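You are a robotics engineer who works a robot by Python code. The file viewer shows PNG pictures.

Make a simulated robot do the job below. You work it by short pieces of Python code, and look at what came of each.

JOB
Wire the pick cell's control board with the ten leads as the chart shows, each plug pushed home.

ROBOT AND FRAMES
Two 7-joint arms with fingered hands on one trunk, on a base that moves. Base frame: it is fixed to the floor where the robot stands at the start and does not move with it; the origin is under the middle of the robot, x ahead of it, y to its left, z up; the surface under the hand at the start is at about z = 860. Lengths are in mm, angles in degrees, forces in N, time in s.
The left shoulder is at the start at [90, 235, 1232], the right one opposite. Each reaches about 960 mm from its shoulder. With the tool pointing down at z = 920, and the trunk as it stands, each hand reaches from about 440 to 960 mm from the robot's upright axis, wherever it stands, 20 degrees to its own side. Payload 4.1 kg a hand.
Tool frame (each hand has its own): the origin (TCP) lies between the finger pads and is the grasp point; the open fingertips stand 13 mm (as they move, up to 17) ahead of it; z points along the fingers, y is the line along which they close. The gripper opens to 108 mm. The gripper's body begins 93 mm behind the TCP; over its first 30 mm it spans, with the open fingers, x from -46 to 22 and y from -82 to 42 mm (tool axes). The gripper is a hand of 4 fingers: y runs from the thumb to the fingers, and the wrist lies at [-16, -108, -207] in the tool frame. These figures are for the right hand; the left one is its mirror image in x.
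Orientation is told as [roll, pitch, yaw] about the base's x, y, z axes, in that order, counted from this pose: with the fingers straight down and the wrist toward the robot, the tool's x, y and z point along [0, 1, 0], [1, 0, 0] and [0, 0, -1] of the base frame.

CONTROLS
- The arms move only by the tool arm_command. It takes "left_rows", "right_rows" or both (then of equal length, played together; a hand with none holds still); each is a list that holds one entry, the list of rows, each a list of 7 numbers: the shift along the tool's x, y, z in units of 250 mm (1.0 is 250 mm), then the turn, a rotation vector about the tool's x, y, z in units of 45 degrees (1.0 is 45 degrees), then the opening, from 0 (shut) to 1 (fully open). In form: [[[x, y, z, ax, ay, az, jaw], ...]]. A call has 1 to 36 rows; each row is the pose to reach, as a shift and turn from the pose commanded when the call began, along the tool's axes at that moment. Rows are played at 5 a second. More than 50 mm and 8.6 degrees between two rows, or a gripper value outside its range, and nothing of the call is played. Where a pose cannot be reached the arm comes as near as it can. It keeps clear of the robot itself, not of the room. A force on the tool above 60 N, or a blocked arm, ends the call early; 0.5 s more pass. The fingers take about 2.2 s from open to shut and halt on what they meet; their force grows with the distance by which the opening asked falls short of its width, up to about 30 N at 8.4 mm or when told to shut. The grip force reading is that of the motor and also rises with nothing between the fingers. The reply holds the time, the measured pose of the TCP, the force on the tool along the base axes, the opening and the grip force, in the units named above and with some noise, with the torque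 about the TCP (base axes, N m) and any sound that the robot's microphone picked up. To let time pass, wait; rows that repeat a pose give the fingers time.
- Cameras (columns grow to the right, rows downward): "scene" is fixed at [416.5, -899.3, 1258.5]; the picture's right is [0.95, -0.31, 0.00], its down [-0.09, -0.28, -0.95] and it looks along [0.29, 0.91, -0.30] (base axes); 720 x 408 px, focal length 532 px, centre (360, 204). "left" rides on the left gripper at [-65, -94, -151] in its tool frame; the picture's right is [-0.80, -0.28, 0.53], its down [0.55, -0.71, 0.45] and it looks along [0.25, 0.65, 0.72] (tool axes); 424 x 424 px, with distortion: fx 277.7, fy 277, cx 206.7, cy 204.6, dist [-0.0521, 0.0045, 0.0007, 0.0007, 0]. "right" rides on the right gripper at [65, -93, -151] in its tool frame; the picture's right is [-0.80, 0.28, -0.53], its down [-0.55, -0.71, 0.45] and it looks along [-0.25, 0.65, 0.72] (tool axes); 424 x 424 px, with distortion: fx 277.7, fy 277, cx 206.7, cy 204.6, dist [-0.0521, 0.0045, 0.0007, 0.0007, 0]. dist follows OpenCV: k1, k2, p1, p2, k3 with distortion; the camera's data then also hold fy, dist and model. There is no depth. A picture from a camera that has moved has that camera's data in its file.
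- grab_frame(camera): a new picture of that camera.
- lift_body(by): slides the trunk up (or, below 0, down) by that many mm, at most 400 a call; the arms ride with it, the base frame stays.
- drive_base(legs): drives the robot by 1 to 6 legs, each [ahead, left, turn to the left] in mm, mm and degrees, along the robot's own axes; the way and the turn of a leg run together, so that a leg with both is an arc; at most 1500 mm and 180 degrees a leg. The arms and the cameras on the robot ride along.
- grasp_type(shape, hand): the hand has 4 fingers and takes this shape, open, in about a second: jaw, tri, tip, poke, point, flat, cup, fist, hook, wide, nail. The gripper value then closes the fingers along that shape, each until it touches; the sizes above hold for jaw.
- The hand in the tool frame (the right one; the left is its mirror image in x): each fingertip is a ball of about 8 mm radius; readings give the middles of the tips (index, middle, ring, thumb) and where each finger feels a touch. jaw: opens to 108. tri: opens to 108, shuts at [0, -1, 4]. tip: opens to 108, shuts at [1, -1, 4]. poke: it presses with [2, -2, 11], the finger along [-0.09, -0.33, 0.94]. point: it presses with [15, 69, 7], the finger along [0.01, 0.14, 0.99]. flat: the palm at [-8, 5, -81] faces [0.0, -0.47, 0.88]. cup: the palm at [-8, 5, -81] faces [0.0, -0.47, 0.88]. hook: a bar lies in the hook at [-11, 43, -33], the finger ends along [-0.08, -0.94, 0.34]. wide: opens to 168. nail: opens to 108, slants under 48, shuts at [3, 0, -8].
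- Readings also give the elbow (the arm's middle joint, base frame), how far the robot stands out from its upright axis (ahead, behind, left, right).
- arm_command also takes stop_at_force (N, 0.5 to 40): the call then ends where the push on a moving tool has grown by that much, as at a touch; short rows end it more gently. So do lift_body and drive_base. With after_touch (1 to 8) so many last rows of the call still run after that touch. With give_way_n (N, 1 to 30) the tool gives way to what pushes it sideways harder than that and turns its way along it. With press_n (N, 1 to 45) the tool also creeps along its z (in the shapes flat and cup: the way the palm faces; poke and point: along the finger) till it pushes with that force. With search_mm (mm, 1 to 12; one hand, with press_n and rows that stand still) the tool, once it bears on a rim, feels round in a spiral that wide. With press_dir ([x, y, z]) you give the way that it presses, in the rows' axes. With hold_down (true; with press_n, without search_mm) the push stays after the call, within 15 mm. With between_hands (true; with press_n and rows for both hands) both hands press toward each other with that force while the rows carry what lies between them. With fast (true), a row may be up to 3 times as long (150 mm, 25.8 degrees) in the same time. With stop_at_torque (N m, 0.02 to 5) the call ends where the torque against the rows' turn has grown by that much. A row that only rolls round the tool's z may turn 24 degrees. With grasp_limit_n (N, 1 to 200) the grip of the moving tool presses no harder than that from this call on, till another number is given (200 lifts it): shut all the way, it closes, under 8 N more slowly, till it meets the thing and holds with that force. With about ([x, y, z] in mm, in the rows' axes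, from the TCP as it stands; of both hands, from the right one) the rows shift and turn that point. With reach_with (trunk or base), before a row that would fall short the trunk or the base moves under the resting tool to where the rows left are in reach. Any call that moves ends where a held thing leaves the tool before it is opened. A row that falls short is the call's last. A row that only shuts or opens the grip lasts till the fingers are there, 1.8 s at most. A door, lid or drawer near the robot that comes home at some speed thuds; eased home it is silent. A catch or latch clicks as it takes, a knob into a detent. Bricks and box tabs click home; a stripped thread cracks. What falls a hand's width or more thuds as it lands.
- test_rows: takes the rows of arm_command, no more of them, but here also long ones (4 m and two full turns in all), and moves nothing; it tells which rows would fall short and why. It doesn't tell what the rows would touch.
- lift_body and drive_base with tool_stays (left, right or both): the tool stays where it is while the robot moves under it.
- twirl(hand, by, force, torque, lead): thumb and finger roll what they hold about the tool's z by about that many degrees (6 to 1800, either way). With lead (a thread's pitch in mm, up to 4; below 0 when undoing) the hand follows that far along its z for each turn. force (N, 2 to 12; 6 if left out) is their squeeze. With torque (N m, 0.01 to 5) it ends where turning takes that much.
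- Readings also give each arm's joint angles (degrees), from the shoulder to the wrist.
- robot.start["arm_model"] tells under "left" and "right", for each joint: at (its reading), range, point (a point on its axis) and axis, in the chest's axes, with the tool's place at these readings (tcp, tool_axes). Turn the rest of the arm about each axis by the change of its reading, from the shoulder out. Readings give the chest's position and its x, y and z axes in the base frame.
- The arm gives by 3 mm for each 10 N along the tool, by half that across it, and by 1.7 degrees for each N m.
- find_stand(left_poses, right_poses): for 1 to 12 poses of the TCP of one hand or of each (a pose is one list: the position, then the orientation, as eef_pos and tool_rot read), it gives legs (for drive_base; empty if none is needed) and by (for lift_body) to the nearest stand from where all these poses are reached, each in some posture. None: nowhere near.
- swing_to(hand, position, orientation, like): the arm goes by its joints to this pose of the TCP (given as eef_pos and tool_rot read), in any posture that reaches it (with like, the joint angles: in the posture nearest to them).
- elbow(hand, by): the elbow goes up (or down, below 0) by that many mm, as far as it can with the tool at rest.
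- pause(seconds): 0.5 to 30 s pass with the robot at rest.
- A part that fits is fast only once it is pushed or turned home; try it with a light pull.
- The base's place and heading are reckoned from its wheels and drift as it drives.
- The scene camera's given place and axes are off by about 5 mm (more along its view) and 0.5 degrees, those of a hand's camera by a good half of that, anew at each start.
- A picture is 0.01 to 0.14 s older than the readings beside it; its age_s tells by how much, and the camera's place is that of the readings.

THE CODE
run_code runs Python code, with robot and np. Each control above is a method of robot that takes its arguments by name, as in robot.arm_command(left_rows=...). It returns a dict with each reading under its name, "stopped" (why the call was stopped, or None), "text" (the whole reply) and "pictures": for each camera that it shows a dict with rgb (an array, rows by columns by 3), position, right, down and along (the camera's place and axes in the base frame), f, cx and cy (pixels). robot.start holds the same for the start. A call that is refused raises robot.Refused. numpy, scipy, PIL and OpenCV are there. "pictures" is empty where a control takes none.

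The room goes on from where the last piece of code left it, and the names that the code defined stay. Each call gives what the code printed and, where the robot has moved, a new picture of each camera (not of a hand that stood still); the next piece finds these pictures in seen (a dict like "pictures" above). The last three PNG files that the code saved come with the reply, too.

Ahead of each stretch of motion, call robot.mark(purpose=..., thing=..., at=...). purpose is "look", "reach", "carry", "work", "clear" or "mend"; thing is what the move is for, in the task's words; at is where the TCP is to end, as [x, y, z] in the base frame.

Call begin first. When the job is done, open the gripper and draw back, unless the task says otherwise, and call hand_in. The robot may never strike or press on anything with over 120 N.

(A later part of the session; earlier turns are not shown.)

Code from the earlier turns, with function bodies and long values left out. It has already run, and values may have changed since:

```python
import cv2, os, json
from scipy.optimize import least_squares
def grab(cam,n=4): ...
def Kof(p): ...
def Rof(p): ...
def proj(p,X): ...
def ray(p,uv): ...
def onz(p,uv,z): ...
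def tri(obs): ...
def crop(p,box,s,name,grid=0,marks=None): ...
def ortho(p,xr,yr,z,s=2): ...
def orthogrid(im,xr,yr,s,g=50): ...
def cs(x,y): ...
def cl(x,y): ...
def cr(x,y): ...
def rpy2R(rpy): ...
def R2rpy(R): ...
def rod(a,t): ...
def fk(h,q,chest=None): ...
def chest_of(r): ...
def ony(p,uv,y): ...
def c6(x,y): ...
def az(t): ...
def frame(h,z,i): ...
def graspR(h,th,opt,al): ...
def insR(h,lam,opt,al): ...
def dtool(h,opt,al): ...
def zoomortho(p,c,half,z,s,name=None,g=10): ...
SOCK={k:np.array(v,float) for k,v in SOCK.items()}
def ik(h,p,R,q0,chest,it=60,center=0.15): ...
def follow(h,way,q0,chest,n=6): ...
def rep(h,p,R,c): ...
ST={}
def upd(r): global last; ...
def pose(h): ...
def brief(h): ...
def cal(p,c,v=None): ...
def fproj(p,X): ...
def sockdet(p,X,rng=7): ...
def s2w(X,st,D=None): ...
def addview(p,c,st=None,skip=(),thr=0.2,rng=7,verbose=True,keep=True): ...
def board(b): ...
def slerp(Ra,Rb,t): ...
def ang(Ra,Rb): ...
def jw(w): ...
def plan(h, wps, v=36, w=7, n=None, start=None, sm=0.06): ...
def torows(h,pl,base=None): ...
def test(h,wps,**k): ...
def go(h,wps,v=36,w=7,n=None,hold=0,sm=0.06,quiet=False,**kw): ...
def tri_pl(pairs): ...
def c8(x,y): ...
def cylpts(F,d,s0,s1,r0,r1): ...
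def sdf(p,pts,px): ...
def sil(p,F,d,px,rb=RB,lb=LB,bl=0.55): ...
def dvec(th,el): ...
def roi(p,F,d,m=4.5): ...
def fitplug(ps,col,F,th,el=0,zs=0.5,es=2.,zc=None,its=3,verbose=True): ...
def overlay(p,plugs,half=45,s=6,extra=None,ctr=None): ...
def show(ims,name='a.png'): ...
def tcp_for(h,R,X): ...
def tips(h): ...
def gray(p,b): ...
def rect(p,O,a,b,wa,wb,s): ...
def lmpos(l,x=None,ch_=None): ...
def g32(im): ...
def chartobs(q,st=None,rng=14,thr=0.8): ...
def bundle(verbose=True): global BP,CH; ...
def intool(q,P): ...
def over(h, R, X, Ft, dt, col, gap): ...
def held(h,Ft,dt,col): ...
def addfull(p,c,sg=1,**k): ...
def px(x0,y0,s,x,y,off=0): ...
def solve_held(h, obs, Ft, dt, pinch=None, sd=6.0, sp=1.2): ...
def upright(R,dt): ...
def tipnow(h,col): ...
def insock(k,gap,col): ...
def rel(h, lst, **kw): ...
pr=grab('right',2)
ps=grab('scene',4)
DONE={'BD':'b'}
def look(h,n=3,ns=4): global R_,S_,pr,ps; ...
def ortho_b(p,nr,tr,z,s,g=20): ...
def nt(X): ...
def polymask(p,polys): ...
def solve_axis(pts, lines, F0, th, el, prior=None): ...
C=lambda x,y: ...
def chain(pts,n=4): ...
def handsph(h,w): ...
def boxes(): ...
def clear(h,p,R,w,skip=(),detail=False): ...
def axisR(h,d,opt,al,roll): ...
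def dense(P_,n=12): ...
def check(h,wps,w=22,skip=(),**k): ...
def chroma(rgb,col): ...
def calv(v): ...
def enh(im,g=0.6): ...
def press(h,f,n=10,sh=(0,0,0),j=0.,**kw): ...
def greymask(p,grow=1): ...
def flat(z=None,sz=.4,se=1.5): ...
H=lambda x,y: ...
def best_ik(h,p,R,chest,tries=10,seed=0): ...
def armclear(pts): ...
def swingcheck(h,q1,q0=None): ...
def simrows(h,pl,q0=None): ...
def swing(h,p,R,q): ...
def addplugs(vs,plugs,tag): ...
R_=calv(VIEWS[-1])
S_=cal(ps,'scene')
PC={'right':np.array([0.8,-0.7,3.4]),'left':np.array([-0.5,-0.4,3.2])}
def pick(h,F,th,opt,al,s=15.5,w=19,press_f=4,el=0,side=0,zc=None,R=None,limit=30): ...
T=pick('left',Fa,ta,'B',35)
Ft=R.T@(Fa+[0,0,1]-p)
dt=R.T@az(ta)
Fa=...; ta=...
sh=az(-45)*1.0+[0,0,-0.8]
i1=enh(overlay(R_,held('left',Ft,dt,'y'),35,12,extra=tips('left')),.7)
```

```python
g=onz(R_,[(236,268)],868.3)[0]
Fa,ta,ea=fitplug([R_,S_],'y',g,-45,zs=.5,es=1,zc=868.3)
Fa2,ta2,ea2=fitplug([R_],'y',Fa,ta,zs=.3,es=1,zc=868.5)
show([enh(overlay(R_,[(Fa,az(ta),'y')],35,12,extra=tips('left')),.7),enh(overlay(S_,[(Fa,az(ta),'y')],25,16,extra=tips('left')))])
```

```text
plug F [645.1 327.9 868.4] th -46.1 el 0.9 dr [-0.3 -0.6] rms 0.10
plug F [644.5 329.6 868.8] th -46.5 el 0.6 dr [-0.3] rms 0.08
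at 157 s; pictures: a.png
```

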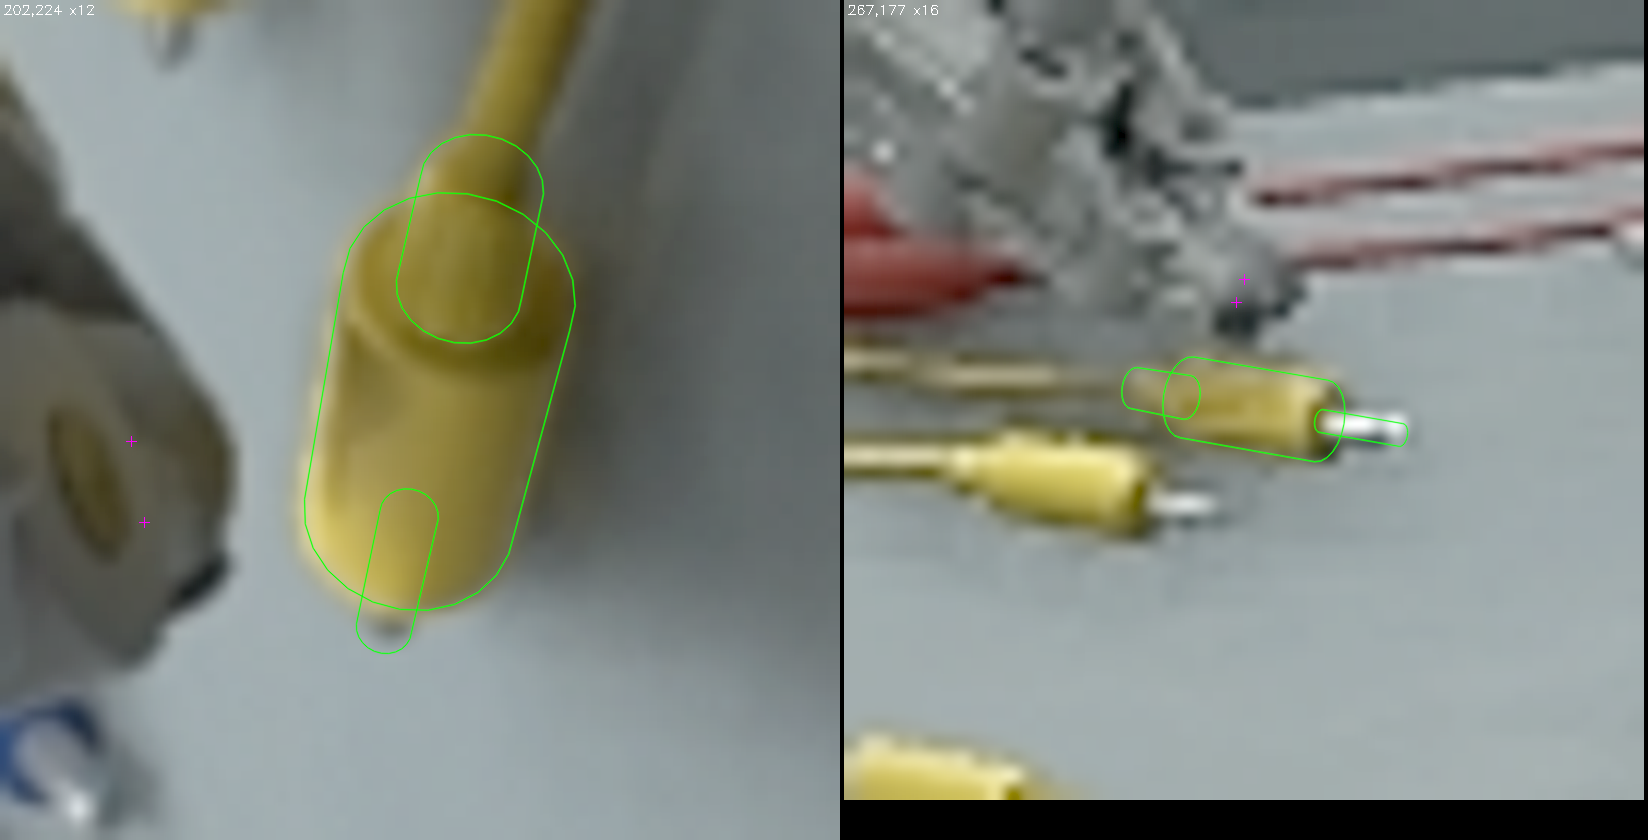

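```python
def rolled(R,d,deg):
    # roll about the plug axis so that the thumb (-y) goes down
    R2=rod(d,np.radians(deg))@R
    return R2 if R2[2,1]>R[2,1] else rod(d,-np.radians(deg))@R
Fa=np.array([644.8,328.8,868.5]); ta=-46
Rg=rolled(graspR('left',ta,'B',35),az(ta),3)
r=rel('left',[([0,0,0],jw(19))])
T=pick('left',Fa,ta,'B',35,R=Rg,press_f=5,limit=8,zc=869.3)
look('left',2,2); p,R=pose('left'); Ft=R.T@(Fa+[0,0,.5]-p); dt=R.T@az(ta); i1=enh(overlay(R_,held('left',Ft,dt,'y'),35,12,extra=tips('left')),.7)
r=rel('left',[([0,0,6],0),([0,0,14],0),([0,0,22],0),([2,0,32],0)]); brief('left')
look('left',2,3)
show([i1,enh(overlay(R_,held('left',Ft,dt,'y'),35,12,extra=tips('left')),.7)])
```

```text
down [ 1.8 -0.9 -0.6] [-0.2, 0.1, 0.5] None
t 161.6 left pos [633.7, 340.2, 871.3] rot [55.4, -2.8, -136.2] F [1.5, 1.2, 5.2] T [0.05, -0.12, -0.05] open 6.1 grip 8.1 q [18.3, 70.1, -50.2, 80.5, -31.4, 67.1, -2.4] tips [-2.4, 8.0, 4.8] [0.5, -16.8, 3.4] stopped None
   >> left_touch: [[-1.8, 2.6, 5.2], -, -, [-1.8, -14.7, 8.0]]
   >> left joints allow a turn about the tool's z of: [150.0, -290.0]
rel T [ 1.5 -1.2 -0.3] tips [629.6 332.6 867.  647.9 349.5 869. ]
t 162.7 left pos [635.4, 341.5, 901.3] rot [55.1, -2.9, -136.1] F [-0.1, -0.8, -0.1] T [-0.03, 0.03, 0.01] open 5.0 grip 3.4 q [18.8, 72.9, -48.9, 84.0, -30.8, 66.8, 0.6] tips [-0.6, 9.4, 5.2] [0.0, -16.1, 4.4] stopped None
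   >> left_touch: [[-1.6, 3.3, 5.5], -, -, [-1.4, -9.3, 5.2]]
   >> left joints allow a turn about the tool's z of: [160.0, -280.0]
at 163 s; pictures: scene, left, a.png
```

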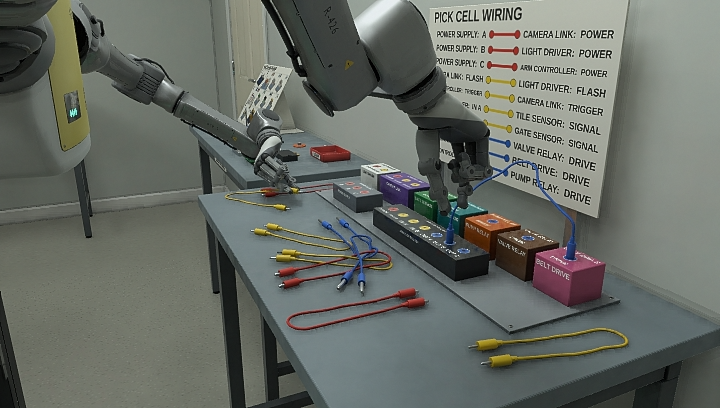

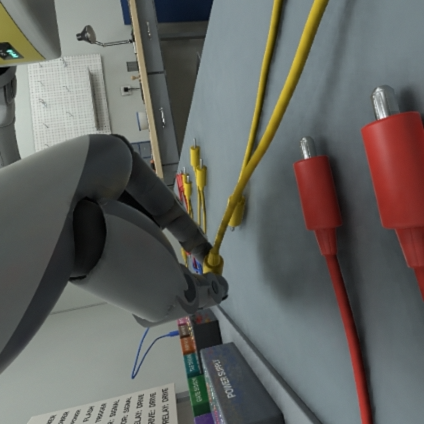

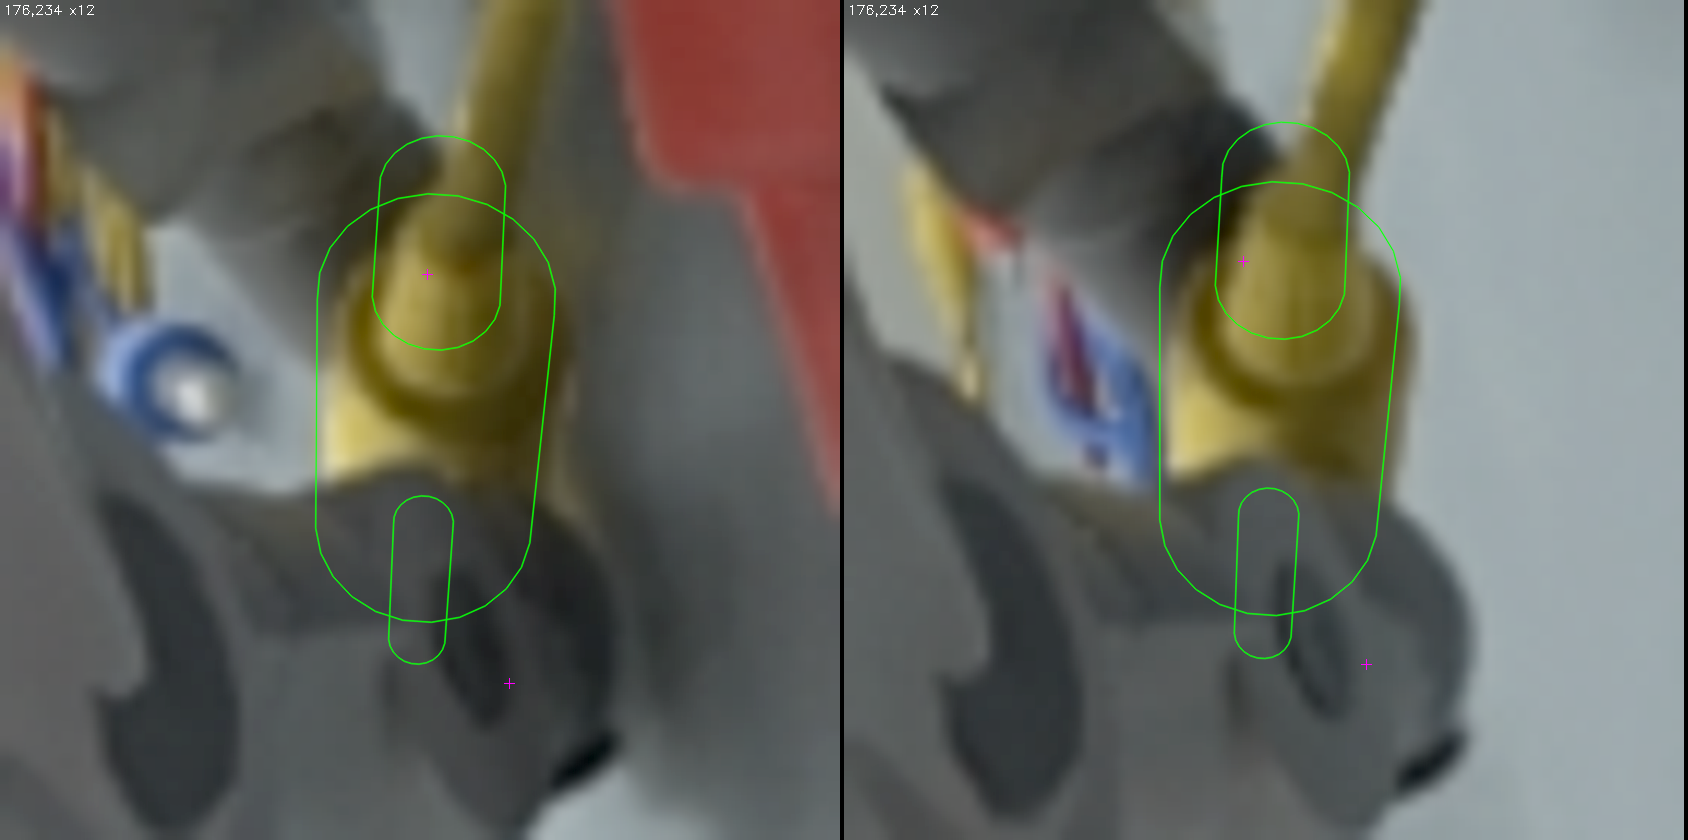

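```python
Ft=Ft+np.array([0,-2.0,0]); print(Ft,dt*100)
p,R=pose('left'); Ri=upright(insR('left',160,'B',35),dt)
T=over('left',Ri,SOCK['LF'],Ft,dt,'y',9)
wps=[(p+[35,15,75],slerp(R,Ri,.3),0),(T+[-90,10,45],slerp(R,Ri,.85),0),(T+[-12,0,14],Ri,0),(T,Ri,0)]
check('left',wps,v=26,w=6.5); simrows('left',plan('left',wps,v=26,w=6.5))
r=go('left',wps,v=26,w=6.5,hold=1,grasp_limit_n=18); print(ST['left_elbow'])
look('left'); addfull(pr,'left',skip=list(DONE)+['LF'])
show([enh(overlay(R_,held('left',Ft,dt,'y'),35,12,extra=[SOCK['LF']]),.8),enh(overlay(S_,held('left',Ft,dt,'y'),20,21,extra=[SOCK['LF']],ctr=SOCK['LF']+[0,0,20]),.9)])
```

```text
[ 7.1 -2.2 14.4] [56.8 -0.3 82.3]
min clear (29.1, 'L', [-1.0, -12.0, 2.0])
27 rows: every row is in reach
left fingertips at the last pose, as now bent (base frame): [[887.0, 368.0, 963.0], [840.0, 371.0, 1010.0], [822.0, 376.0, 1006.0], [877.0, 345.0, 963.0]]
sim: q [66, 62, -74, 88, -144, 68, -43] worst 0 minmarg 20 arm 72 maxstep 5 elbow [ 485.  508. 1249.]
t 169.1 left pos [880.9, 360.8, 968.0] rot [-34.3, -0.1, 70.2] F [0.3, -0.1, -0.1] T [-0.01, 0.01, 0.04] open 4.3 grip 8.1 q [65.8, 62.8, -72.6, 89.4, -144.0, 69.6, -43.5] tips [-1.4, 7.4, 5.2] [-0.3, -14.7, 3.1] stopped None
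   >> left_touch: [[-1.1, 2.9, 5.1], -, -, [-0.3, -9.4, 4.1]]
   >> left joints allow a turn about the tool's z of: [200.0, -270.0]
   err [-0.1 -1.4  1.5] ang 0.4
[484.0, 509.0, 1251.8]
left CP(-0.0,1.1|0.01)
chart pts 0
at 169 s; pictures: scene, left, a.png
```

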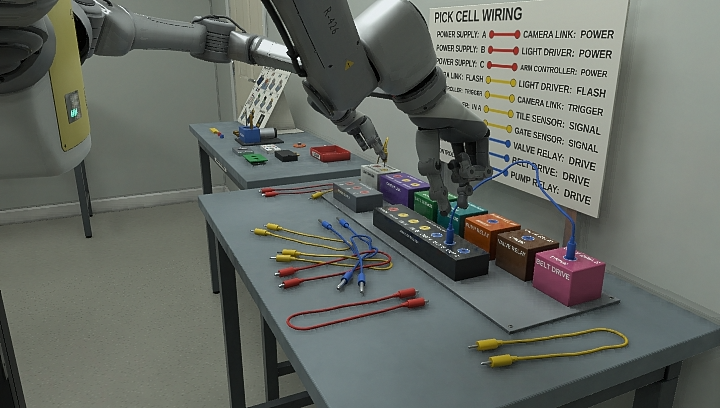

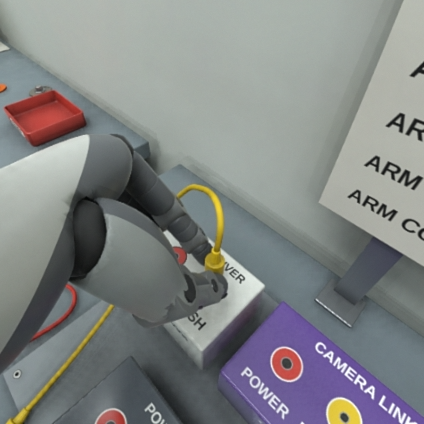

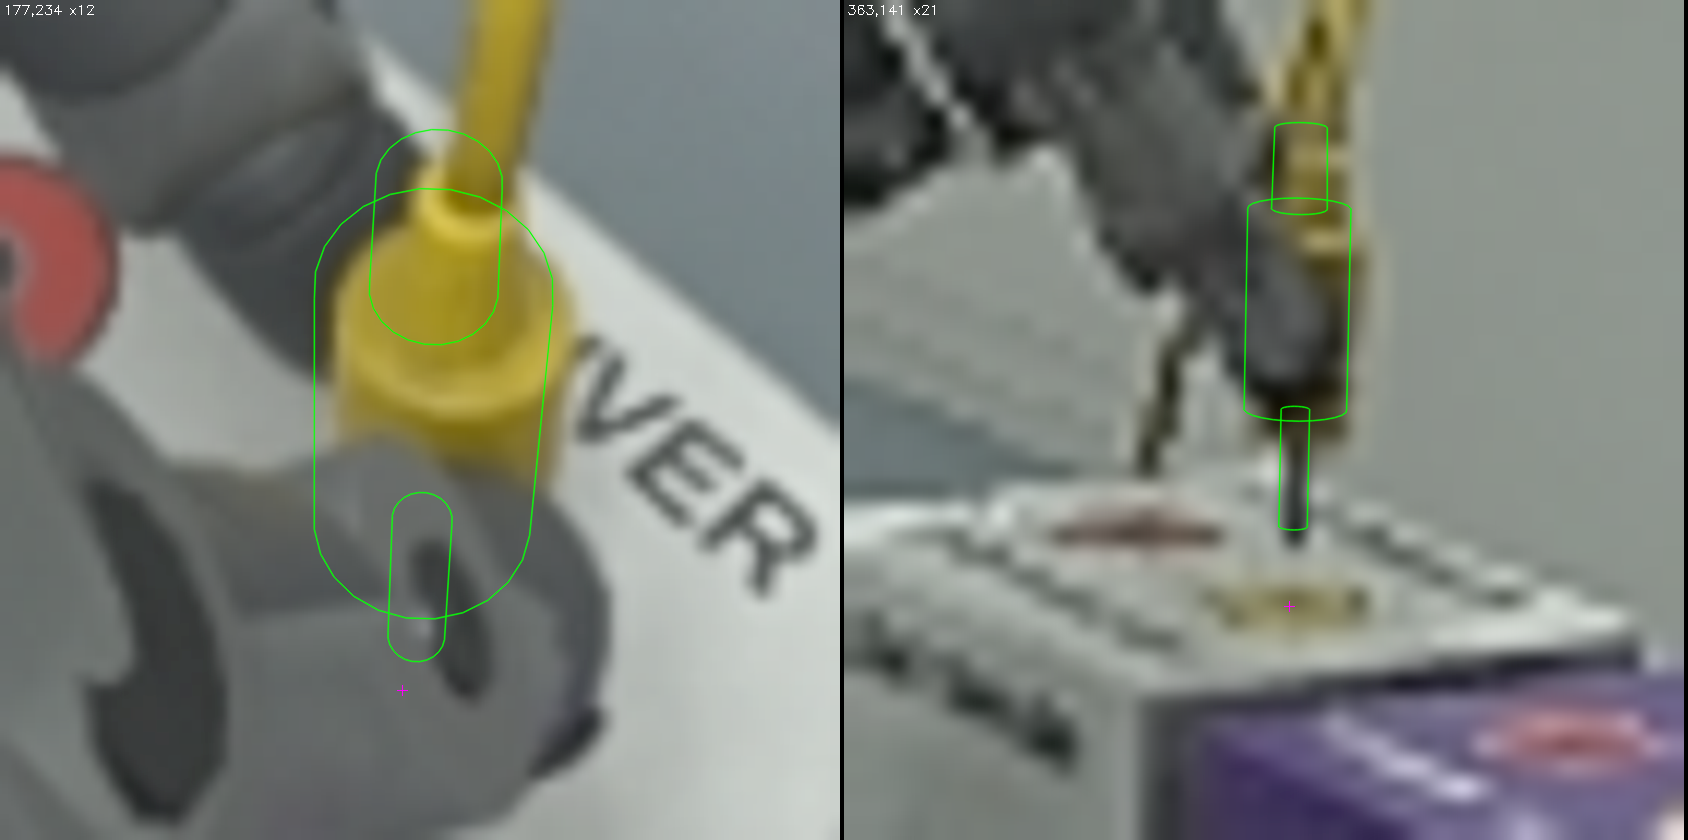

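View /tmp/a.png

```text
The path /tmp/a.png does not exist. Please provide a valid path.
```

```python
import time, inspect
look('left',3,6)
import os; print(os.getcwd())
a=overlay(R_,held('left',Ft,dt,'y'),half=35,s=12,extra=[SOCK['LF']])
b=overlay(S_,held('left',Ft,dt,'y'),half=20,s=21,extra=[SOCK['LF']])
show([a,b])
show([cv2.resize(pr['rgb'],None,fx=2,fy=2,interpolation=cv2.INTER_CUBIC),cv2.resize(ps['rgb'],None,fx=2,fy=2,interpolation=cv2.INTER_CUBIC)],'b.png')
```

```text
/workdir/runs/start0
at 169 s; pictures: a.png
```

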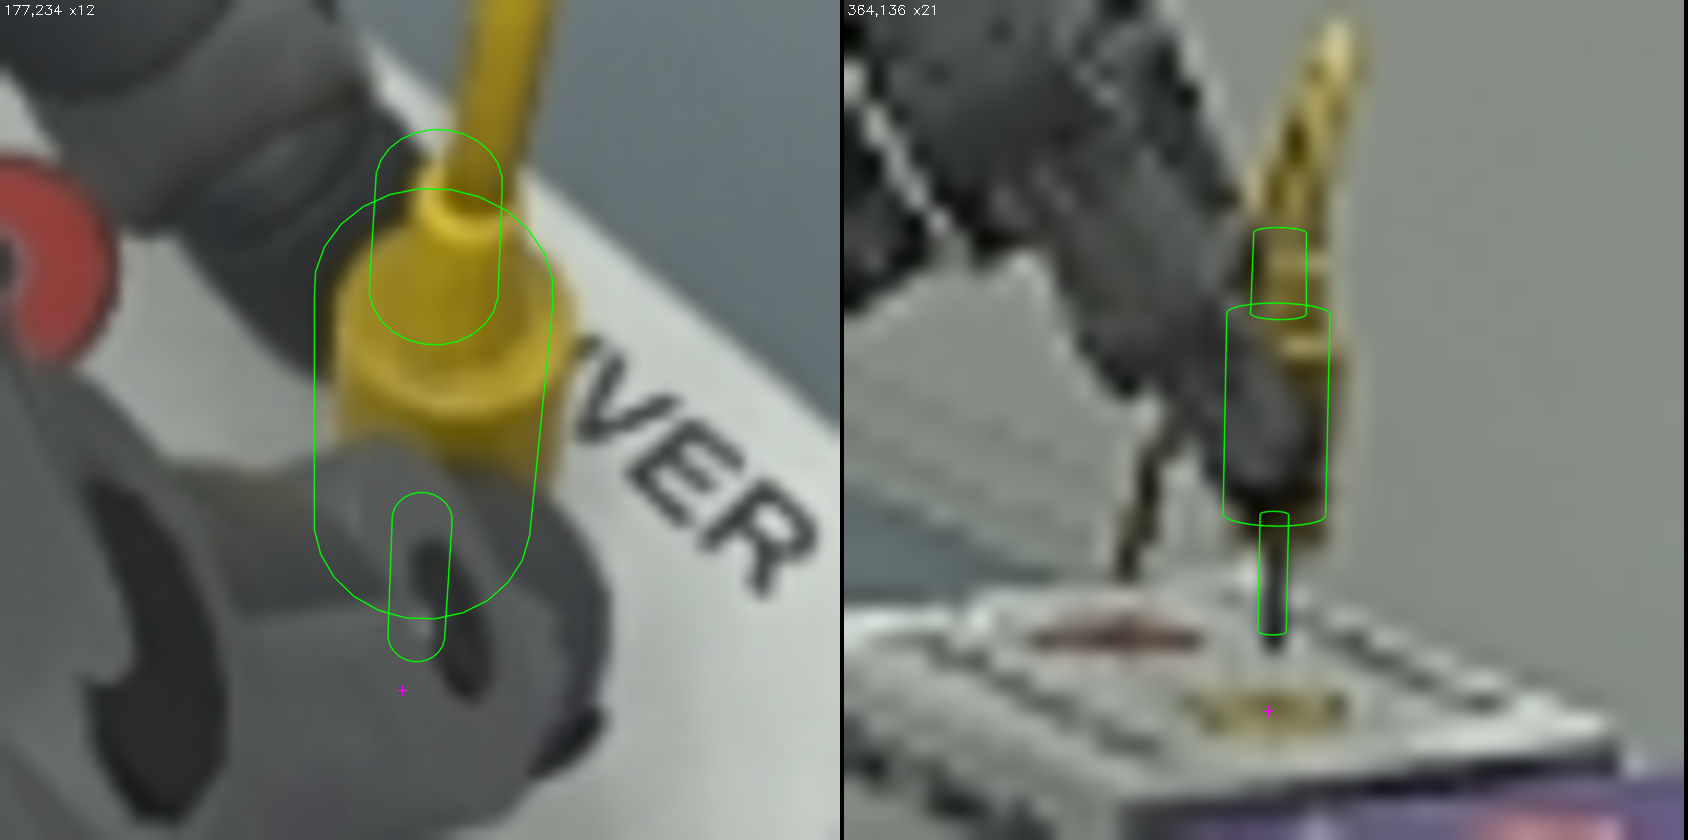

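```python
addfull(pr,'left',skip=DONE); bundle()
R_,S_=cal(pr,'left'),cal(ps,'scene')
P=pose('left')
obs=[(R_,P,-25,px(177,234,12,456,315),.7),(R_,P,-35,px(177,234,12,468,205),.8),
     (S_,P,14.7,px(364,136,21,1272,652,844),.5),(S_,P,0,px(364,136,21,1277,535,844),.5),(S_,P,-25,px(364,136,21,1292,345,844),.7)]
Ft2,dt2=solve_held('left',obs,Ft,dt,pinch=PC['left'])
p,R=P; print('tip',p+R@(Ft2+dt2*14.7),'dir',R@dt2,SOCK['LF'])
a=overlay(R_,held('left',Ft2,dt2,'y'),half=35,s=12,extra=[SOCK['LF']])
b=overlay(S_,held('left',Ft2,dt2,'y'),half=20,s=21,extra=[SOCK['LF']])
show([a,b])
```

```text
left CP(-0.0,1.1|0.01)
chart pts 0
board [  7.65 817.41 922.39 906.78 926.81  42.01] sd [0.04 0.34 0.36 0.4  0.41 0.03] chart [   7.63 1030.59]
scene [ 0.34  0.42  0.16  2.73 -3.62 -0.26] sd [0.04 0.05 0.05 1.01 0.89 0.91]
left [ 0.33 -0.06 -0.05  2.15 -2.7   2.83] sd [0.07 0.07 0.05 0.53 0.49 0.53]
right [ 0.18 -0.21 -0.01 -0.99  2.34 -2.6 ] sd [0.05 0.04 0.04 0.33 0.28 0.48]
drift {0: array([ 0.17, -0.26,  0.02]), 1: array([0., 0., 0.])} rms [0.13 0.04 0.05 0.09 0.1  0.09 0.09 0.03 0.04 0.06 0.06 0.07 0.05 0.06 0.06 0.07 0.09 0.02 0.02]
dv max [(0.03, 0.1), (0.03, 0.3), (0.13, 0.5), (0.13, 0.5), (0.08, 0.5), (0.02, 0.4), (0.04, 0.1), (0.03, 0.2), (0.03, 0.5), (0.08, 0.3), (0.02, 1.0), (0.11, 0.3), (0.06, 0.1), (0.04, 0.6), (0.05, 0.2), (0.0, 0.0), (0.02, 0.2), (0.02, 0.2)]
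F [ 8.8 -1.2 17.3] d [60.1  3.4 79.9] dang [-2.3 -2.1] sd [0.7 1.5 0.8 1.4 2.6] res [-0.4 -0.8  0.   0.4 -0.2  0.2  0.   0.4 -0.1 -0.3 -0.4 -0.4  0.3  0.2  0.5  0.9 -0.9 -0.7]
tip [882.4 359.6 934.1] dir [-0.  0. -1.] [882.3 359.8 926.8]
at 169 s; pictures: a.png
```

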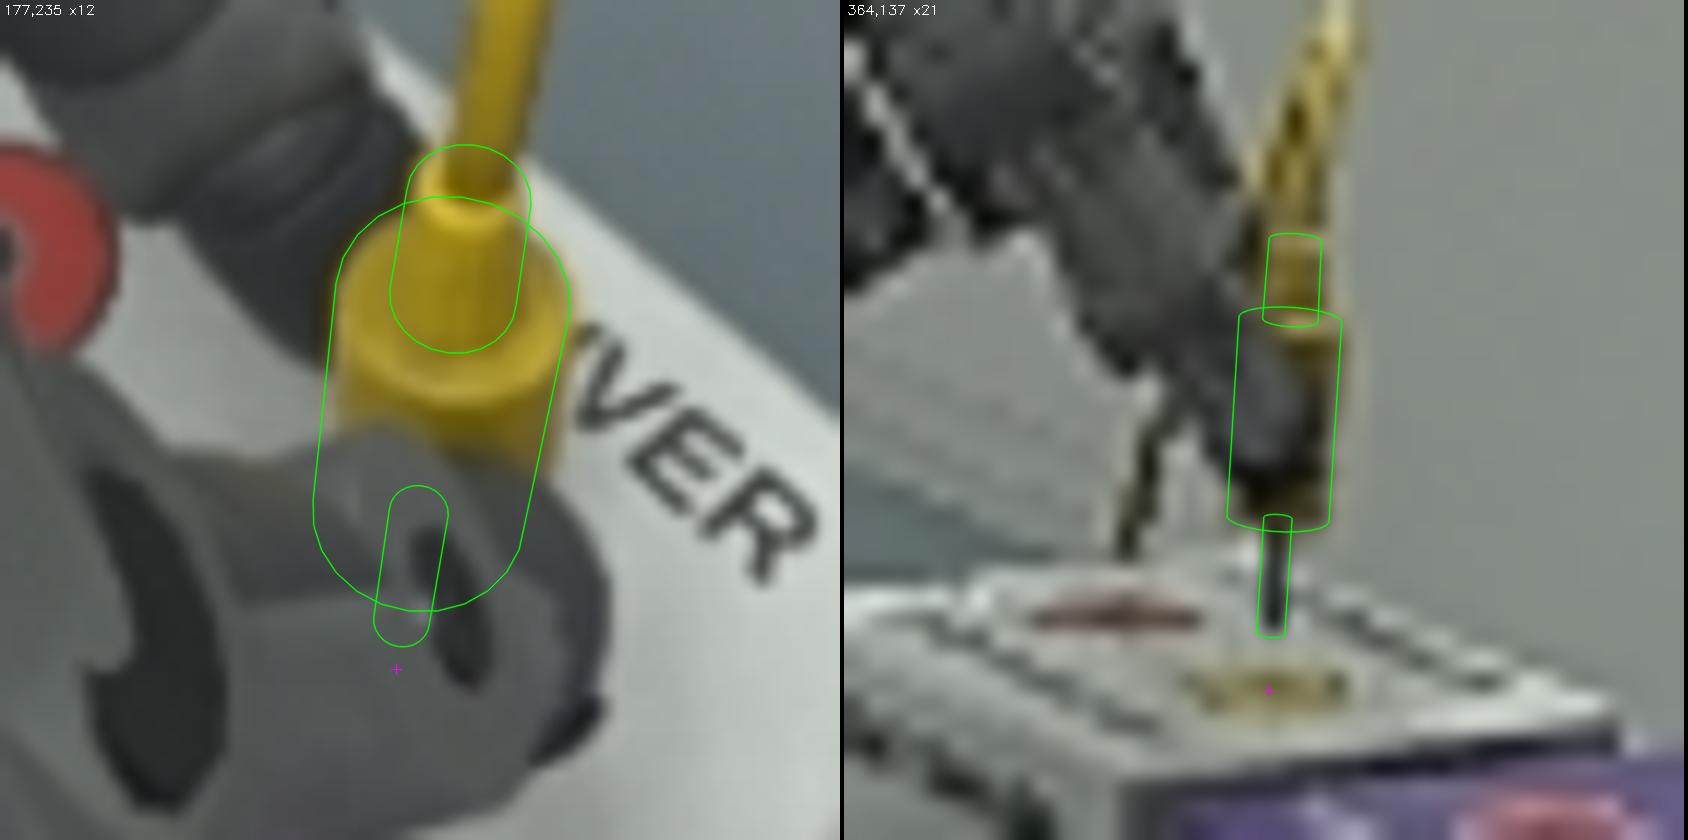

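View /workdir/runs/start0/b.png

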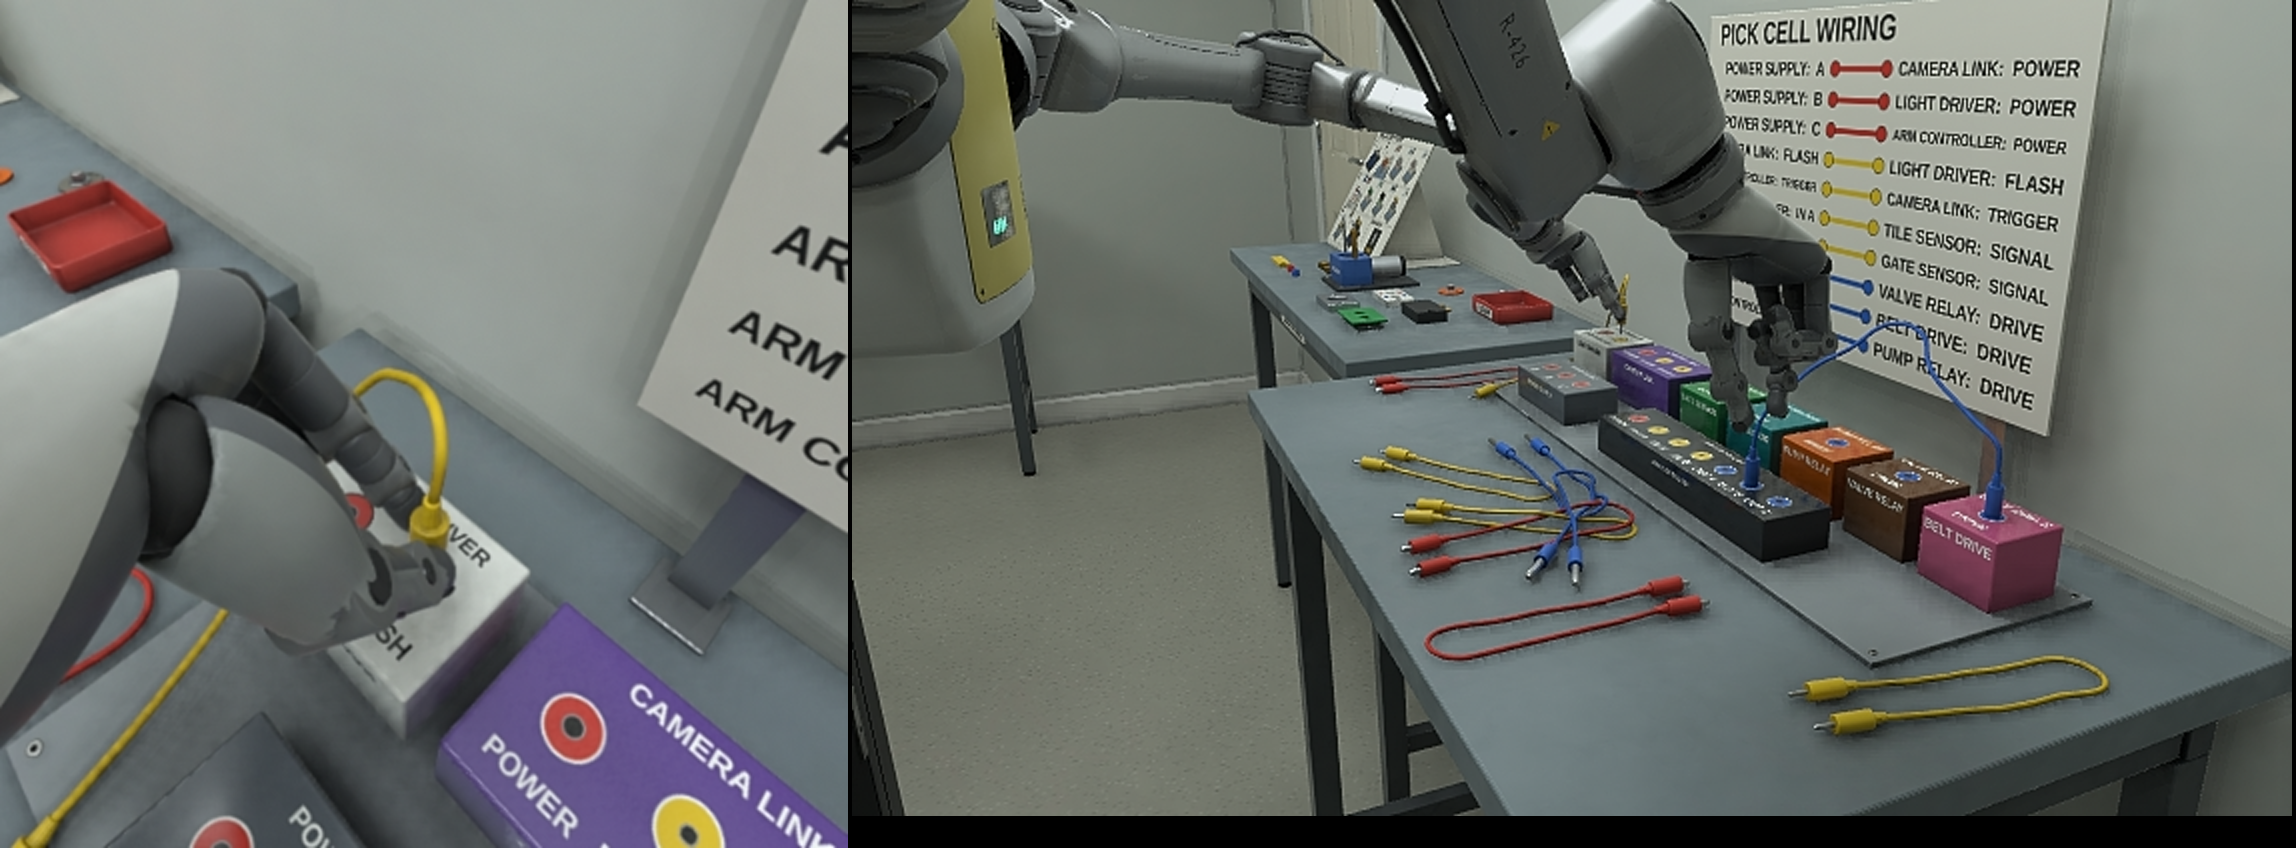

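```python
def solve_held(h,obs,Ft,dt,pinch=None,sd=6.,sp=1.2,lines=()):
    # obs: (picture, tool pose, s along axis, uv, sigma px); lines: (picture, pose, uv on axis, sigma)
    a=np.cross(dt,[0,1,0]); a/=np.linalg.norm(a); b=np.cross(dt,a)
    def un(x):
        d=dt+a*np.radians(x[3])+b*np.radians(x[4]); return x[:3],d/np.linalg.norm(d)
    def res(x):
        F,d=un(x); o=[(fproj(q,P[0]+P[1]@(F+d*s))[0]-uv)/sg for q,P,s,uv,sg in obs]
        for q,P,uv,sg in lines:
            A,B=fproj(q,np.array([P[0]+P[1]@(F-26*d),P[0]+P[1]@F])); u=(B-A)/np.linalg.norm(B-A); o.append([(u[0]*(uv-A)[1]-u[1]*(uv-A)[0])/sg])
        o.append(x[3:]/sd); o.append((F-Ft)/6)
        if pinch is not None: o.append(np.cross(pinch-F,d)/sp)
        return np.concatenate(o)
    s=least_squares(res,np.r_[Ft,0,0]); F,d=un(s.x); cov=np.linalg.inv(s.jac.T@s.jac)
    print('F',F,'d',d*100,'dang',s.x[3:],'sd',np.sqrt(np.diag(cov)),'res',s.fun); return F,d
obs[0]=(R_,P,-25,px(177,234,12,456,315),.4)
Ft3,dt3=solve_held('left',obs,Ft,dt,pinch=PC['left'],lines=[(R_,P,px(177,234,12,449,440),.4)])
print('tip',p+R@(Ft3+dt3*14.7),'dir',100*R@dt3,SOCK['LF'])
print(R_['right'],R_['down'],R_['along'])
```

```text
F [ 8.2 -2.7 17.4] d [58.5 -0.8 81.1] dang [-1.2  0.2] sd [0.5 1.1 0.8 1.1 2.3] res [ 0.3 -0.4 -0.1  0.3  0.5  0.5  0.5  0.5 -0.1 -0.4 -0.8 -0.2  0.   0.2 -0.1  0.5  1.5 -1.1 -1.1]
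tip [882.5 357.3 934.3] dir [  -2.7    0.4 -100. ] [882.3 359.8 926.8]
[ 0.8 -0.6  0. ] [-0.4 -0.6 -0.7] [ 0.4  0.5 -0.7]
at 169 s; pictures: none, as the robot has not moved
```

```python
Ft=(Ft2+Ft3)/2; dt=(dt2+dt3); dt/=np.linalg.norm(dt)
e=SOCK['LF']-tipnow('left','y'); print(e)
robot.mark(purpose='work',thing='yellow plug into LIGHT DRIVER: FLASH',at=[float(a) for a in p+e+[0,0,-14.7]])
sh=np.array([e[0],e[1],0])
r=rel('left',[(sh+[0,0,-z],0) for z in (3,6,9,12,15)],stop_at_force=3)
brief('left'); print('tip-sock',tipnow('left','y')-SOCK['LF'])
look('left',3,4)
a=overlay(R_,held('left',Ft,dt,'y'),half=35,s=12,extra=[SOCK['LF']])
b=overlay(S_,held('left',Ft,dt,'y'),half=20,s=21,extra=[SOCK['LF']])
show([a,b])
```

```text
[-0.1  1.4 -7.4]
t 170.5 left pos [881.2, 361.3, 958.4] rot [-34.3, -0.1, 70.2] F [-0.3, -0.6, 2.1] T [-0.04, 0.01, 0.02] open 4.2 grip 10.5 q [65.2, 62.4, -72.7, 88.7, -144.6, 68.9, -43.2] tips [-2.4, 7.6, 4.7] [-0.3, -14.7, 3.1] stopped stopped in row 5 (left hand): the force on the tool changed by as much as was asked; the commanded pose now lies on the row's line, as far along as the tool got
   >> left_touch: [[-3.2, 2.5, 4.7], -, -, [-0.6, -10.2, 4.4]]
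   >> left joints allow a turn about the tool's z of: [30.0, -270.0]
   >> stopped in row 5 (left hand): the force on the tool changed by as much as was asked; the commanded pose now lies on the row's line, as far along as the tool got
tip-sock [ 0.4 -0.9 -2.2]
at 171 s; pictures: scene, left, a.png
```

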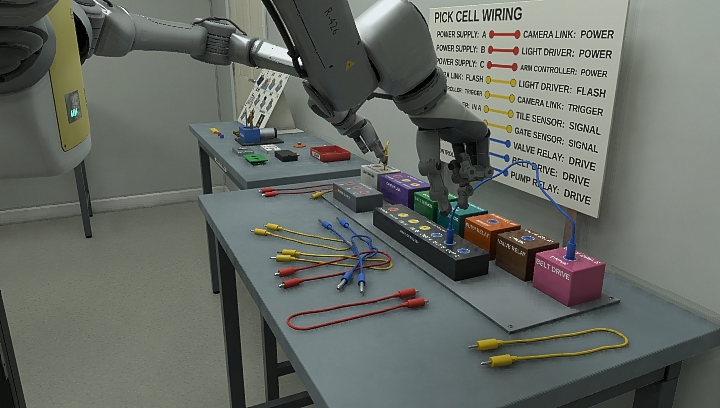

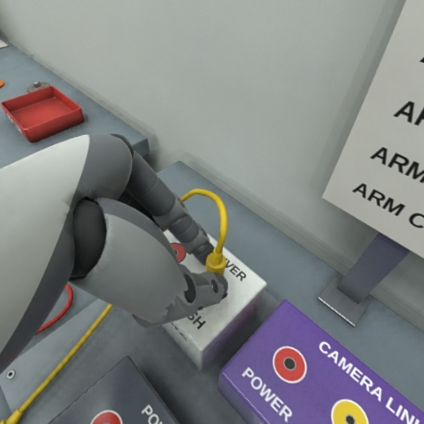

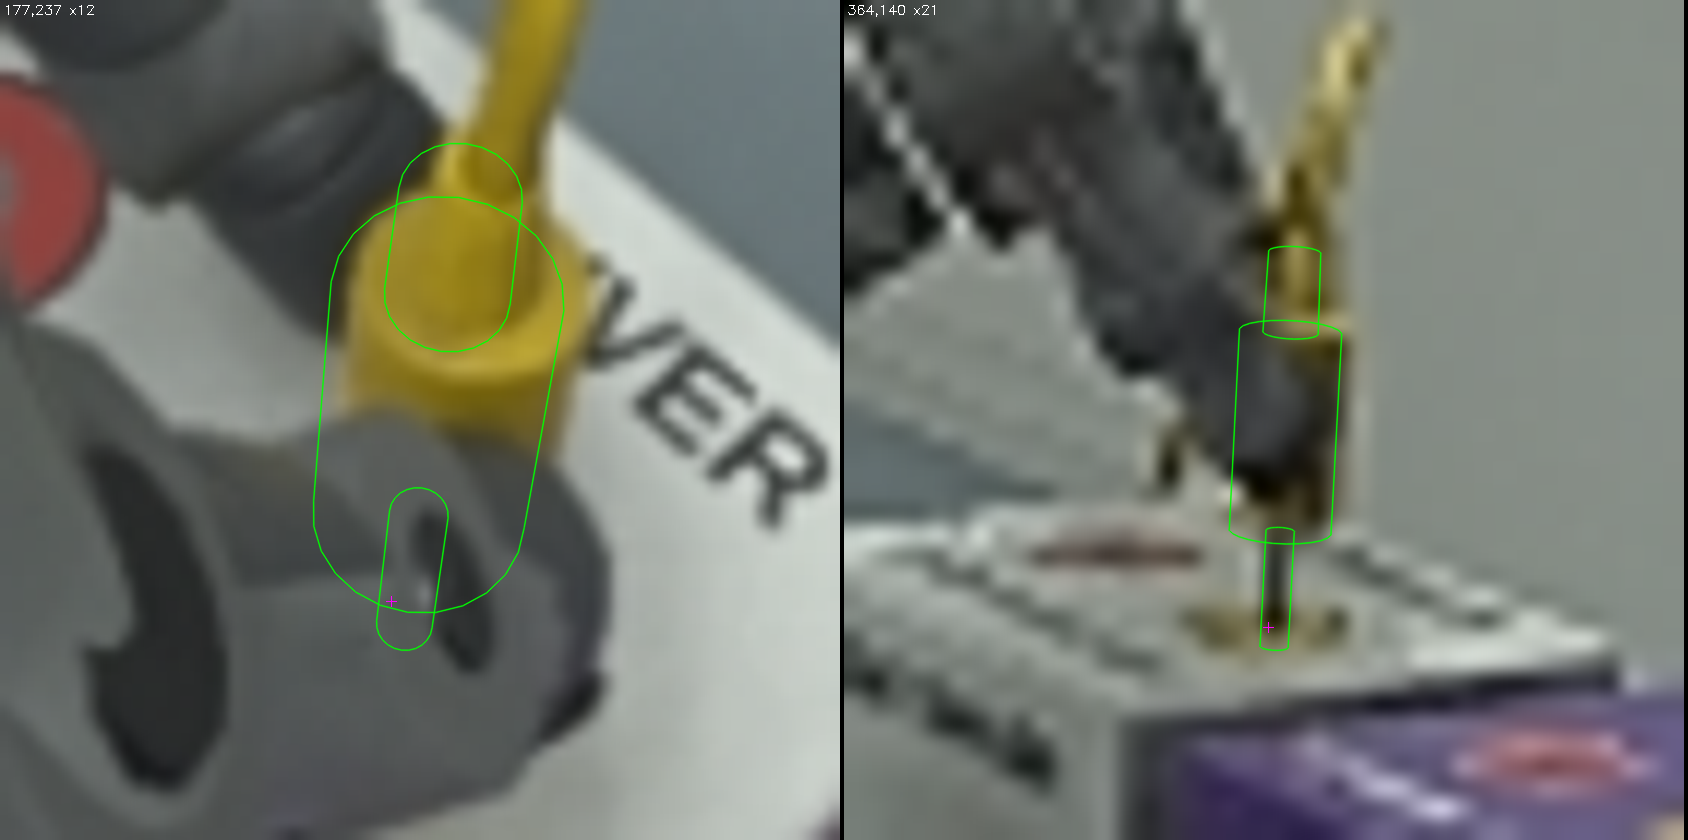

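```python
P=pose('left'); p,R=P
obs=[(R_,P,-25,px(177,237,12,473,286),.4),(R_,P,-35,px(177,237,12,493,175),.6),
     (S_,P,14.7,px(364,140,21,1273,637,844),.3),(S_,P,0,px(364,140,21,1279,520,844),.5),(S_,P,-25,px(364,140,21,1298,328,844),.6)]
Ft3,dt3=solve_held('left',obs,Ft,dt,pinch=None,lines=[(R_,P,px(177,237,12,456,430),.4)])
print('tip',p+R@(Ft3+dt3*14.7),'dir',100*R@dt3,SOCK['LF'])
# pinch point offset from the axis
for Fq,dq in((Ft2,dt2),(Ft3,dt3)):
    c=(np.array([-3.2,2.5,4.7])+np.array([-0.6,-10.2,4.4]))/2; v=c-Fq; print('touch mid',c,'s',v@dq,'perp',v-(v@dq)*dq)
show([enh(crop(S_,(372,156,396,176),36,'c.png')),enh(crop(R_,(190,240,240,290),16,'c.png'))])
```

```text
F [ 7.1 -4.2 16.2] d [61.6 -4.2 78.6] dang [-1.7  3.2] sd [0.4 1.1 0.7 0.9 1.9] res [ 0.4  0.2 -0.2 -0.   0.2  0.2  0.5  0.1  0.2 -0.6 -0.5 -0.3  0.5 -0.2 -0.4 -0.2]
tip [881.8 356.1 926.4] dir [ -7.6  -1.5 -99.7] [882.3 359.8 926.8]
touch mid [-1.9 -3.8  4.6] s -16.653683655570603 perp [-0.7 -2.1  0.6]
touch mid [-1.9 -3.8  4.6] s -14.684793873489424 perp [ 0.1 -0.3 -0.1]
at 171 s; pictures: c.png, a.png
```

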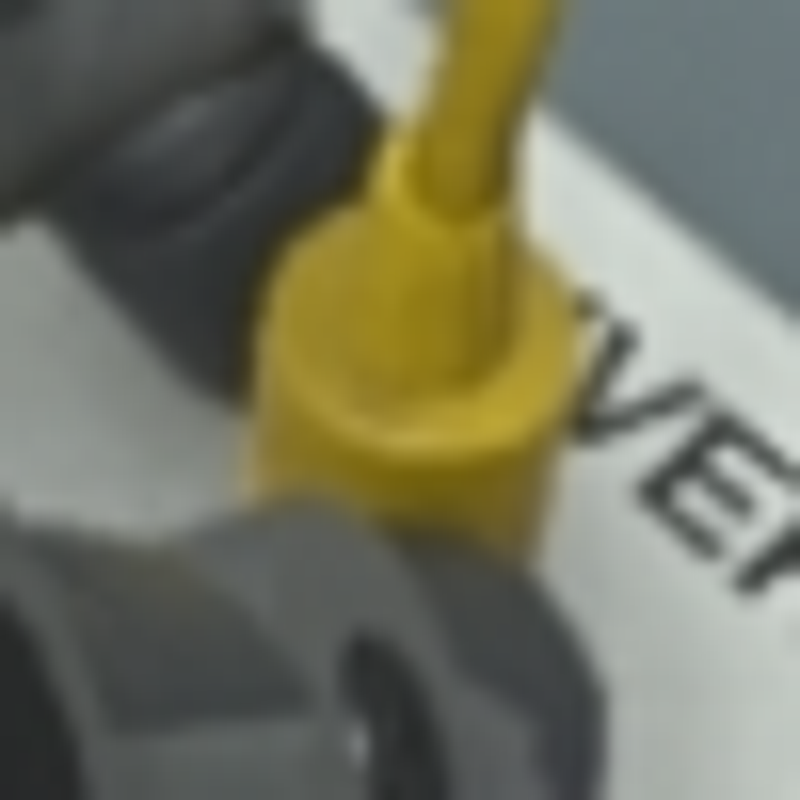

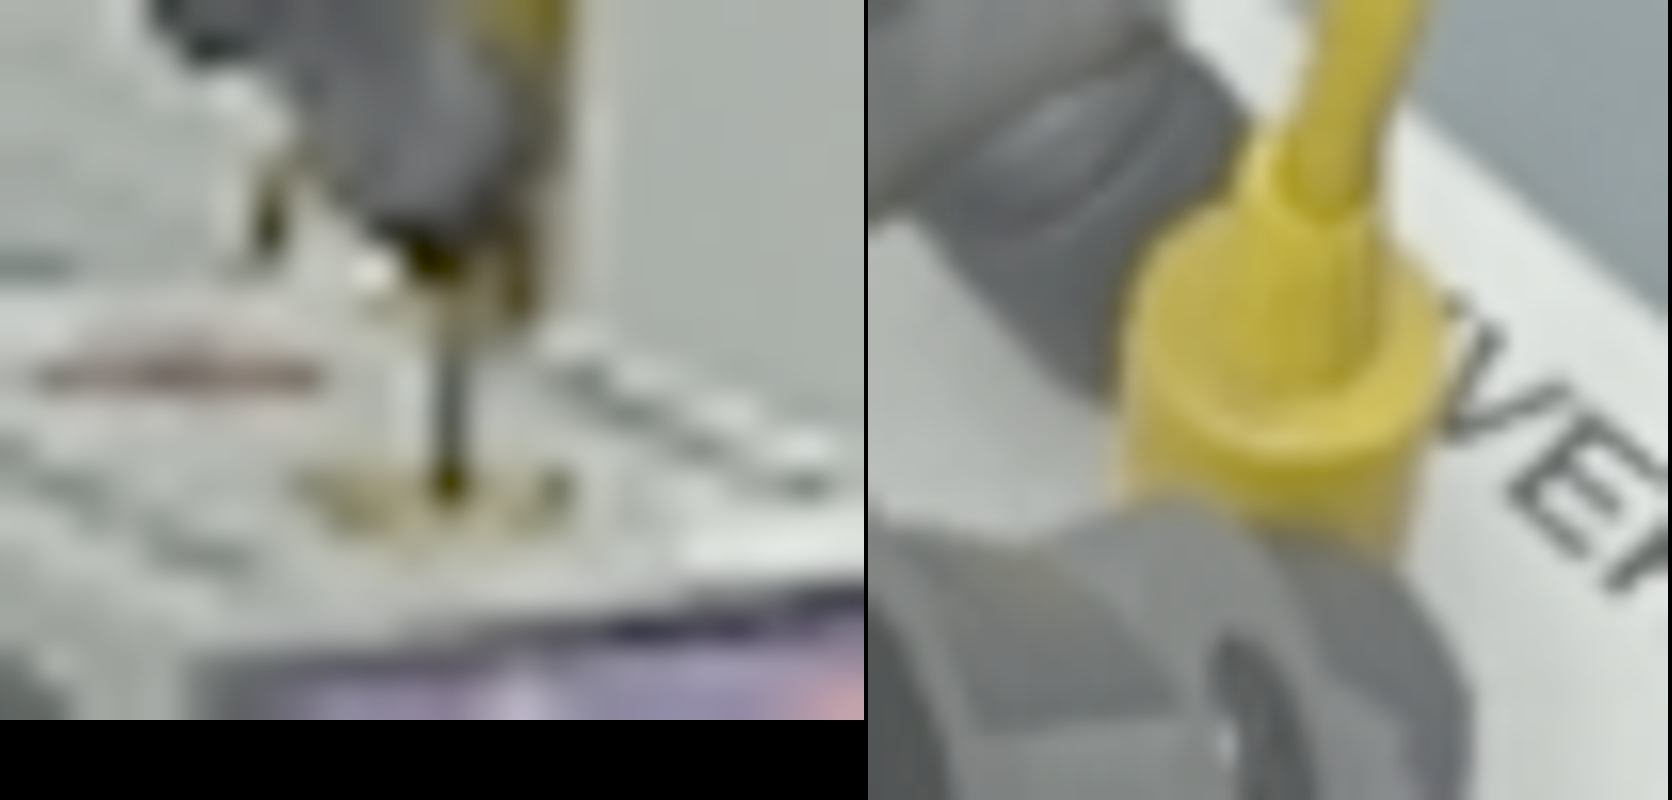

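```python
print([k for k in ST if 'touch' in k], ST.get('left_touch'))
def pinchnow(h):
    t=ST[h+'_touch']; a,b=t[0],t[3]
    try: return (np.array(a,float)+np.array(b,float))/2
    except Exception: return (tips(h)[0]+tips(h)[-1])/2
print(pinchnow('left'))
Ft,dt=Ft3,dt3
Ru=slerp(R,upright(R,dt),0.7)
X=SOCK['LF']+[0,-0.3,0]
go('left',[(p+[0,0,4],R,0),(over('left',Ru,X,Ft,dt,'y',3),Ru,0)],n=4,quiet=True)
print('tip-sock',tipnow('left','y')-SOCK['LF'],ST['left_ft_force'],ST['left_touch'])
e=X-tipnow('left','y'); sh=np.array([e[0],e[1],0])
r=rel('left',[(sh+[0,0,-z],0) for z in (2,4,6,8,10,12)],stop_at_force=2.5)
brief('left'); print('tip-sock',tipnow('left','y')-SOCK['LF'])
look('left',3,4)
a=overlay(R_,held('left',Ft,dt,'y'),half=35,s=12,extra=[SOCK['LF']])
b=overlay(S_,held('left',Ft,dt,'y'),half=20,s=21,extra=[SOCK['LF']])
show([a,b])
```

```text
['right_touch', 'left_touch'] [[-3.2, 2.5, 4.7], None, None, [-0.6, -10.2, 4.4]]
[-1.9 -3.8  4.6]
tip-sock [-1.1 -1.2  3.2] [0.6, 0.0, -0.1] [[-2.4, 2.4, 5.3], None, None, [-1.6, -9.2, 3.6]]
t 173.0 left pos [880.5, 367.4, 957.2] rot [-37.0, -1.9, 70.2] F [-0.2, 0.6, 0.1] T [0.0, -0.02, 0.01] open 3.3 grip 11.0 q [64.1, 63.0, -72.7, 90.7, -148.9, 68.7, -39.7] tips [-3.0, 7.2, 5.2] [-0.3, -14.7, 3.1] stopped stopped in row 4 (left hand): the force on the tool changed by as much as was asked; the commanded pose now lies on the row's line, as far along as the tool got
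   >> left_touch: [[-2.6, 3.3, 5.3], -, -, [-1.2, -8.9, 5.2]]
   >> left joints allow a turn about the tool's z of: [20.0, -270.0]
   >> stopped in row 4 (left hand): the force on the tool changed by as much as was asked; the commanded pose now lies on the row's line, as far along as the tool got
tip-sock [ 0.5  2.8 -1.6]
at 173 s; pictures: scene, left, a.png
```

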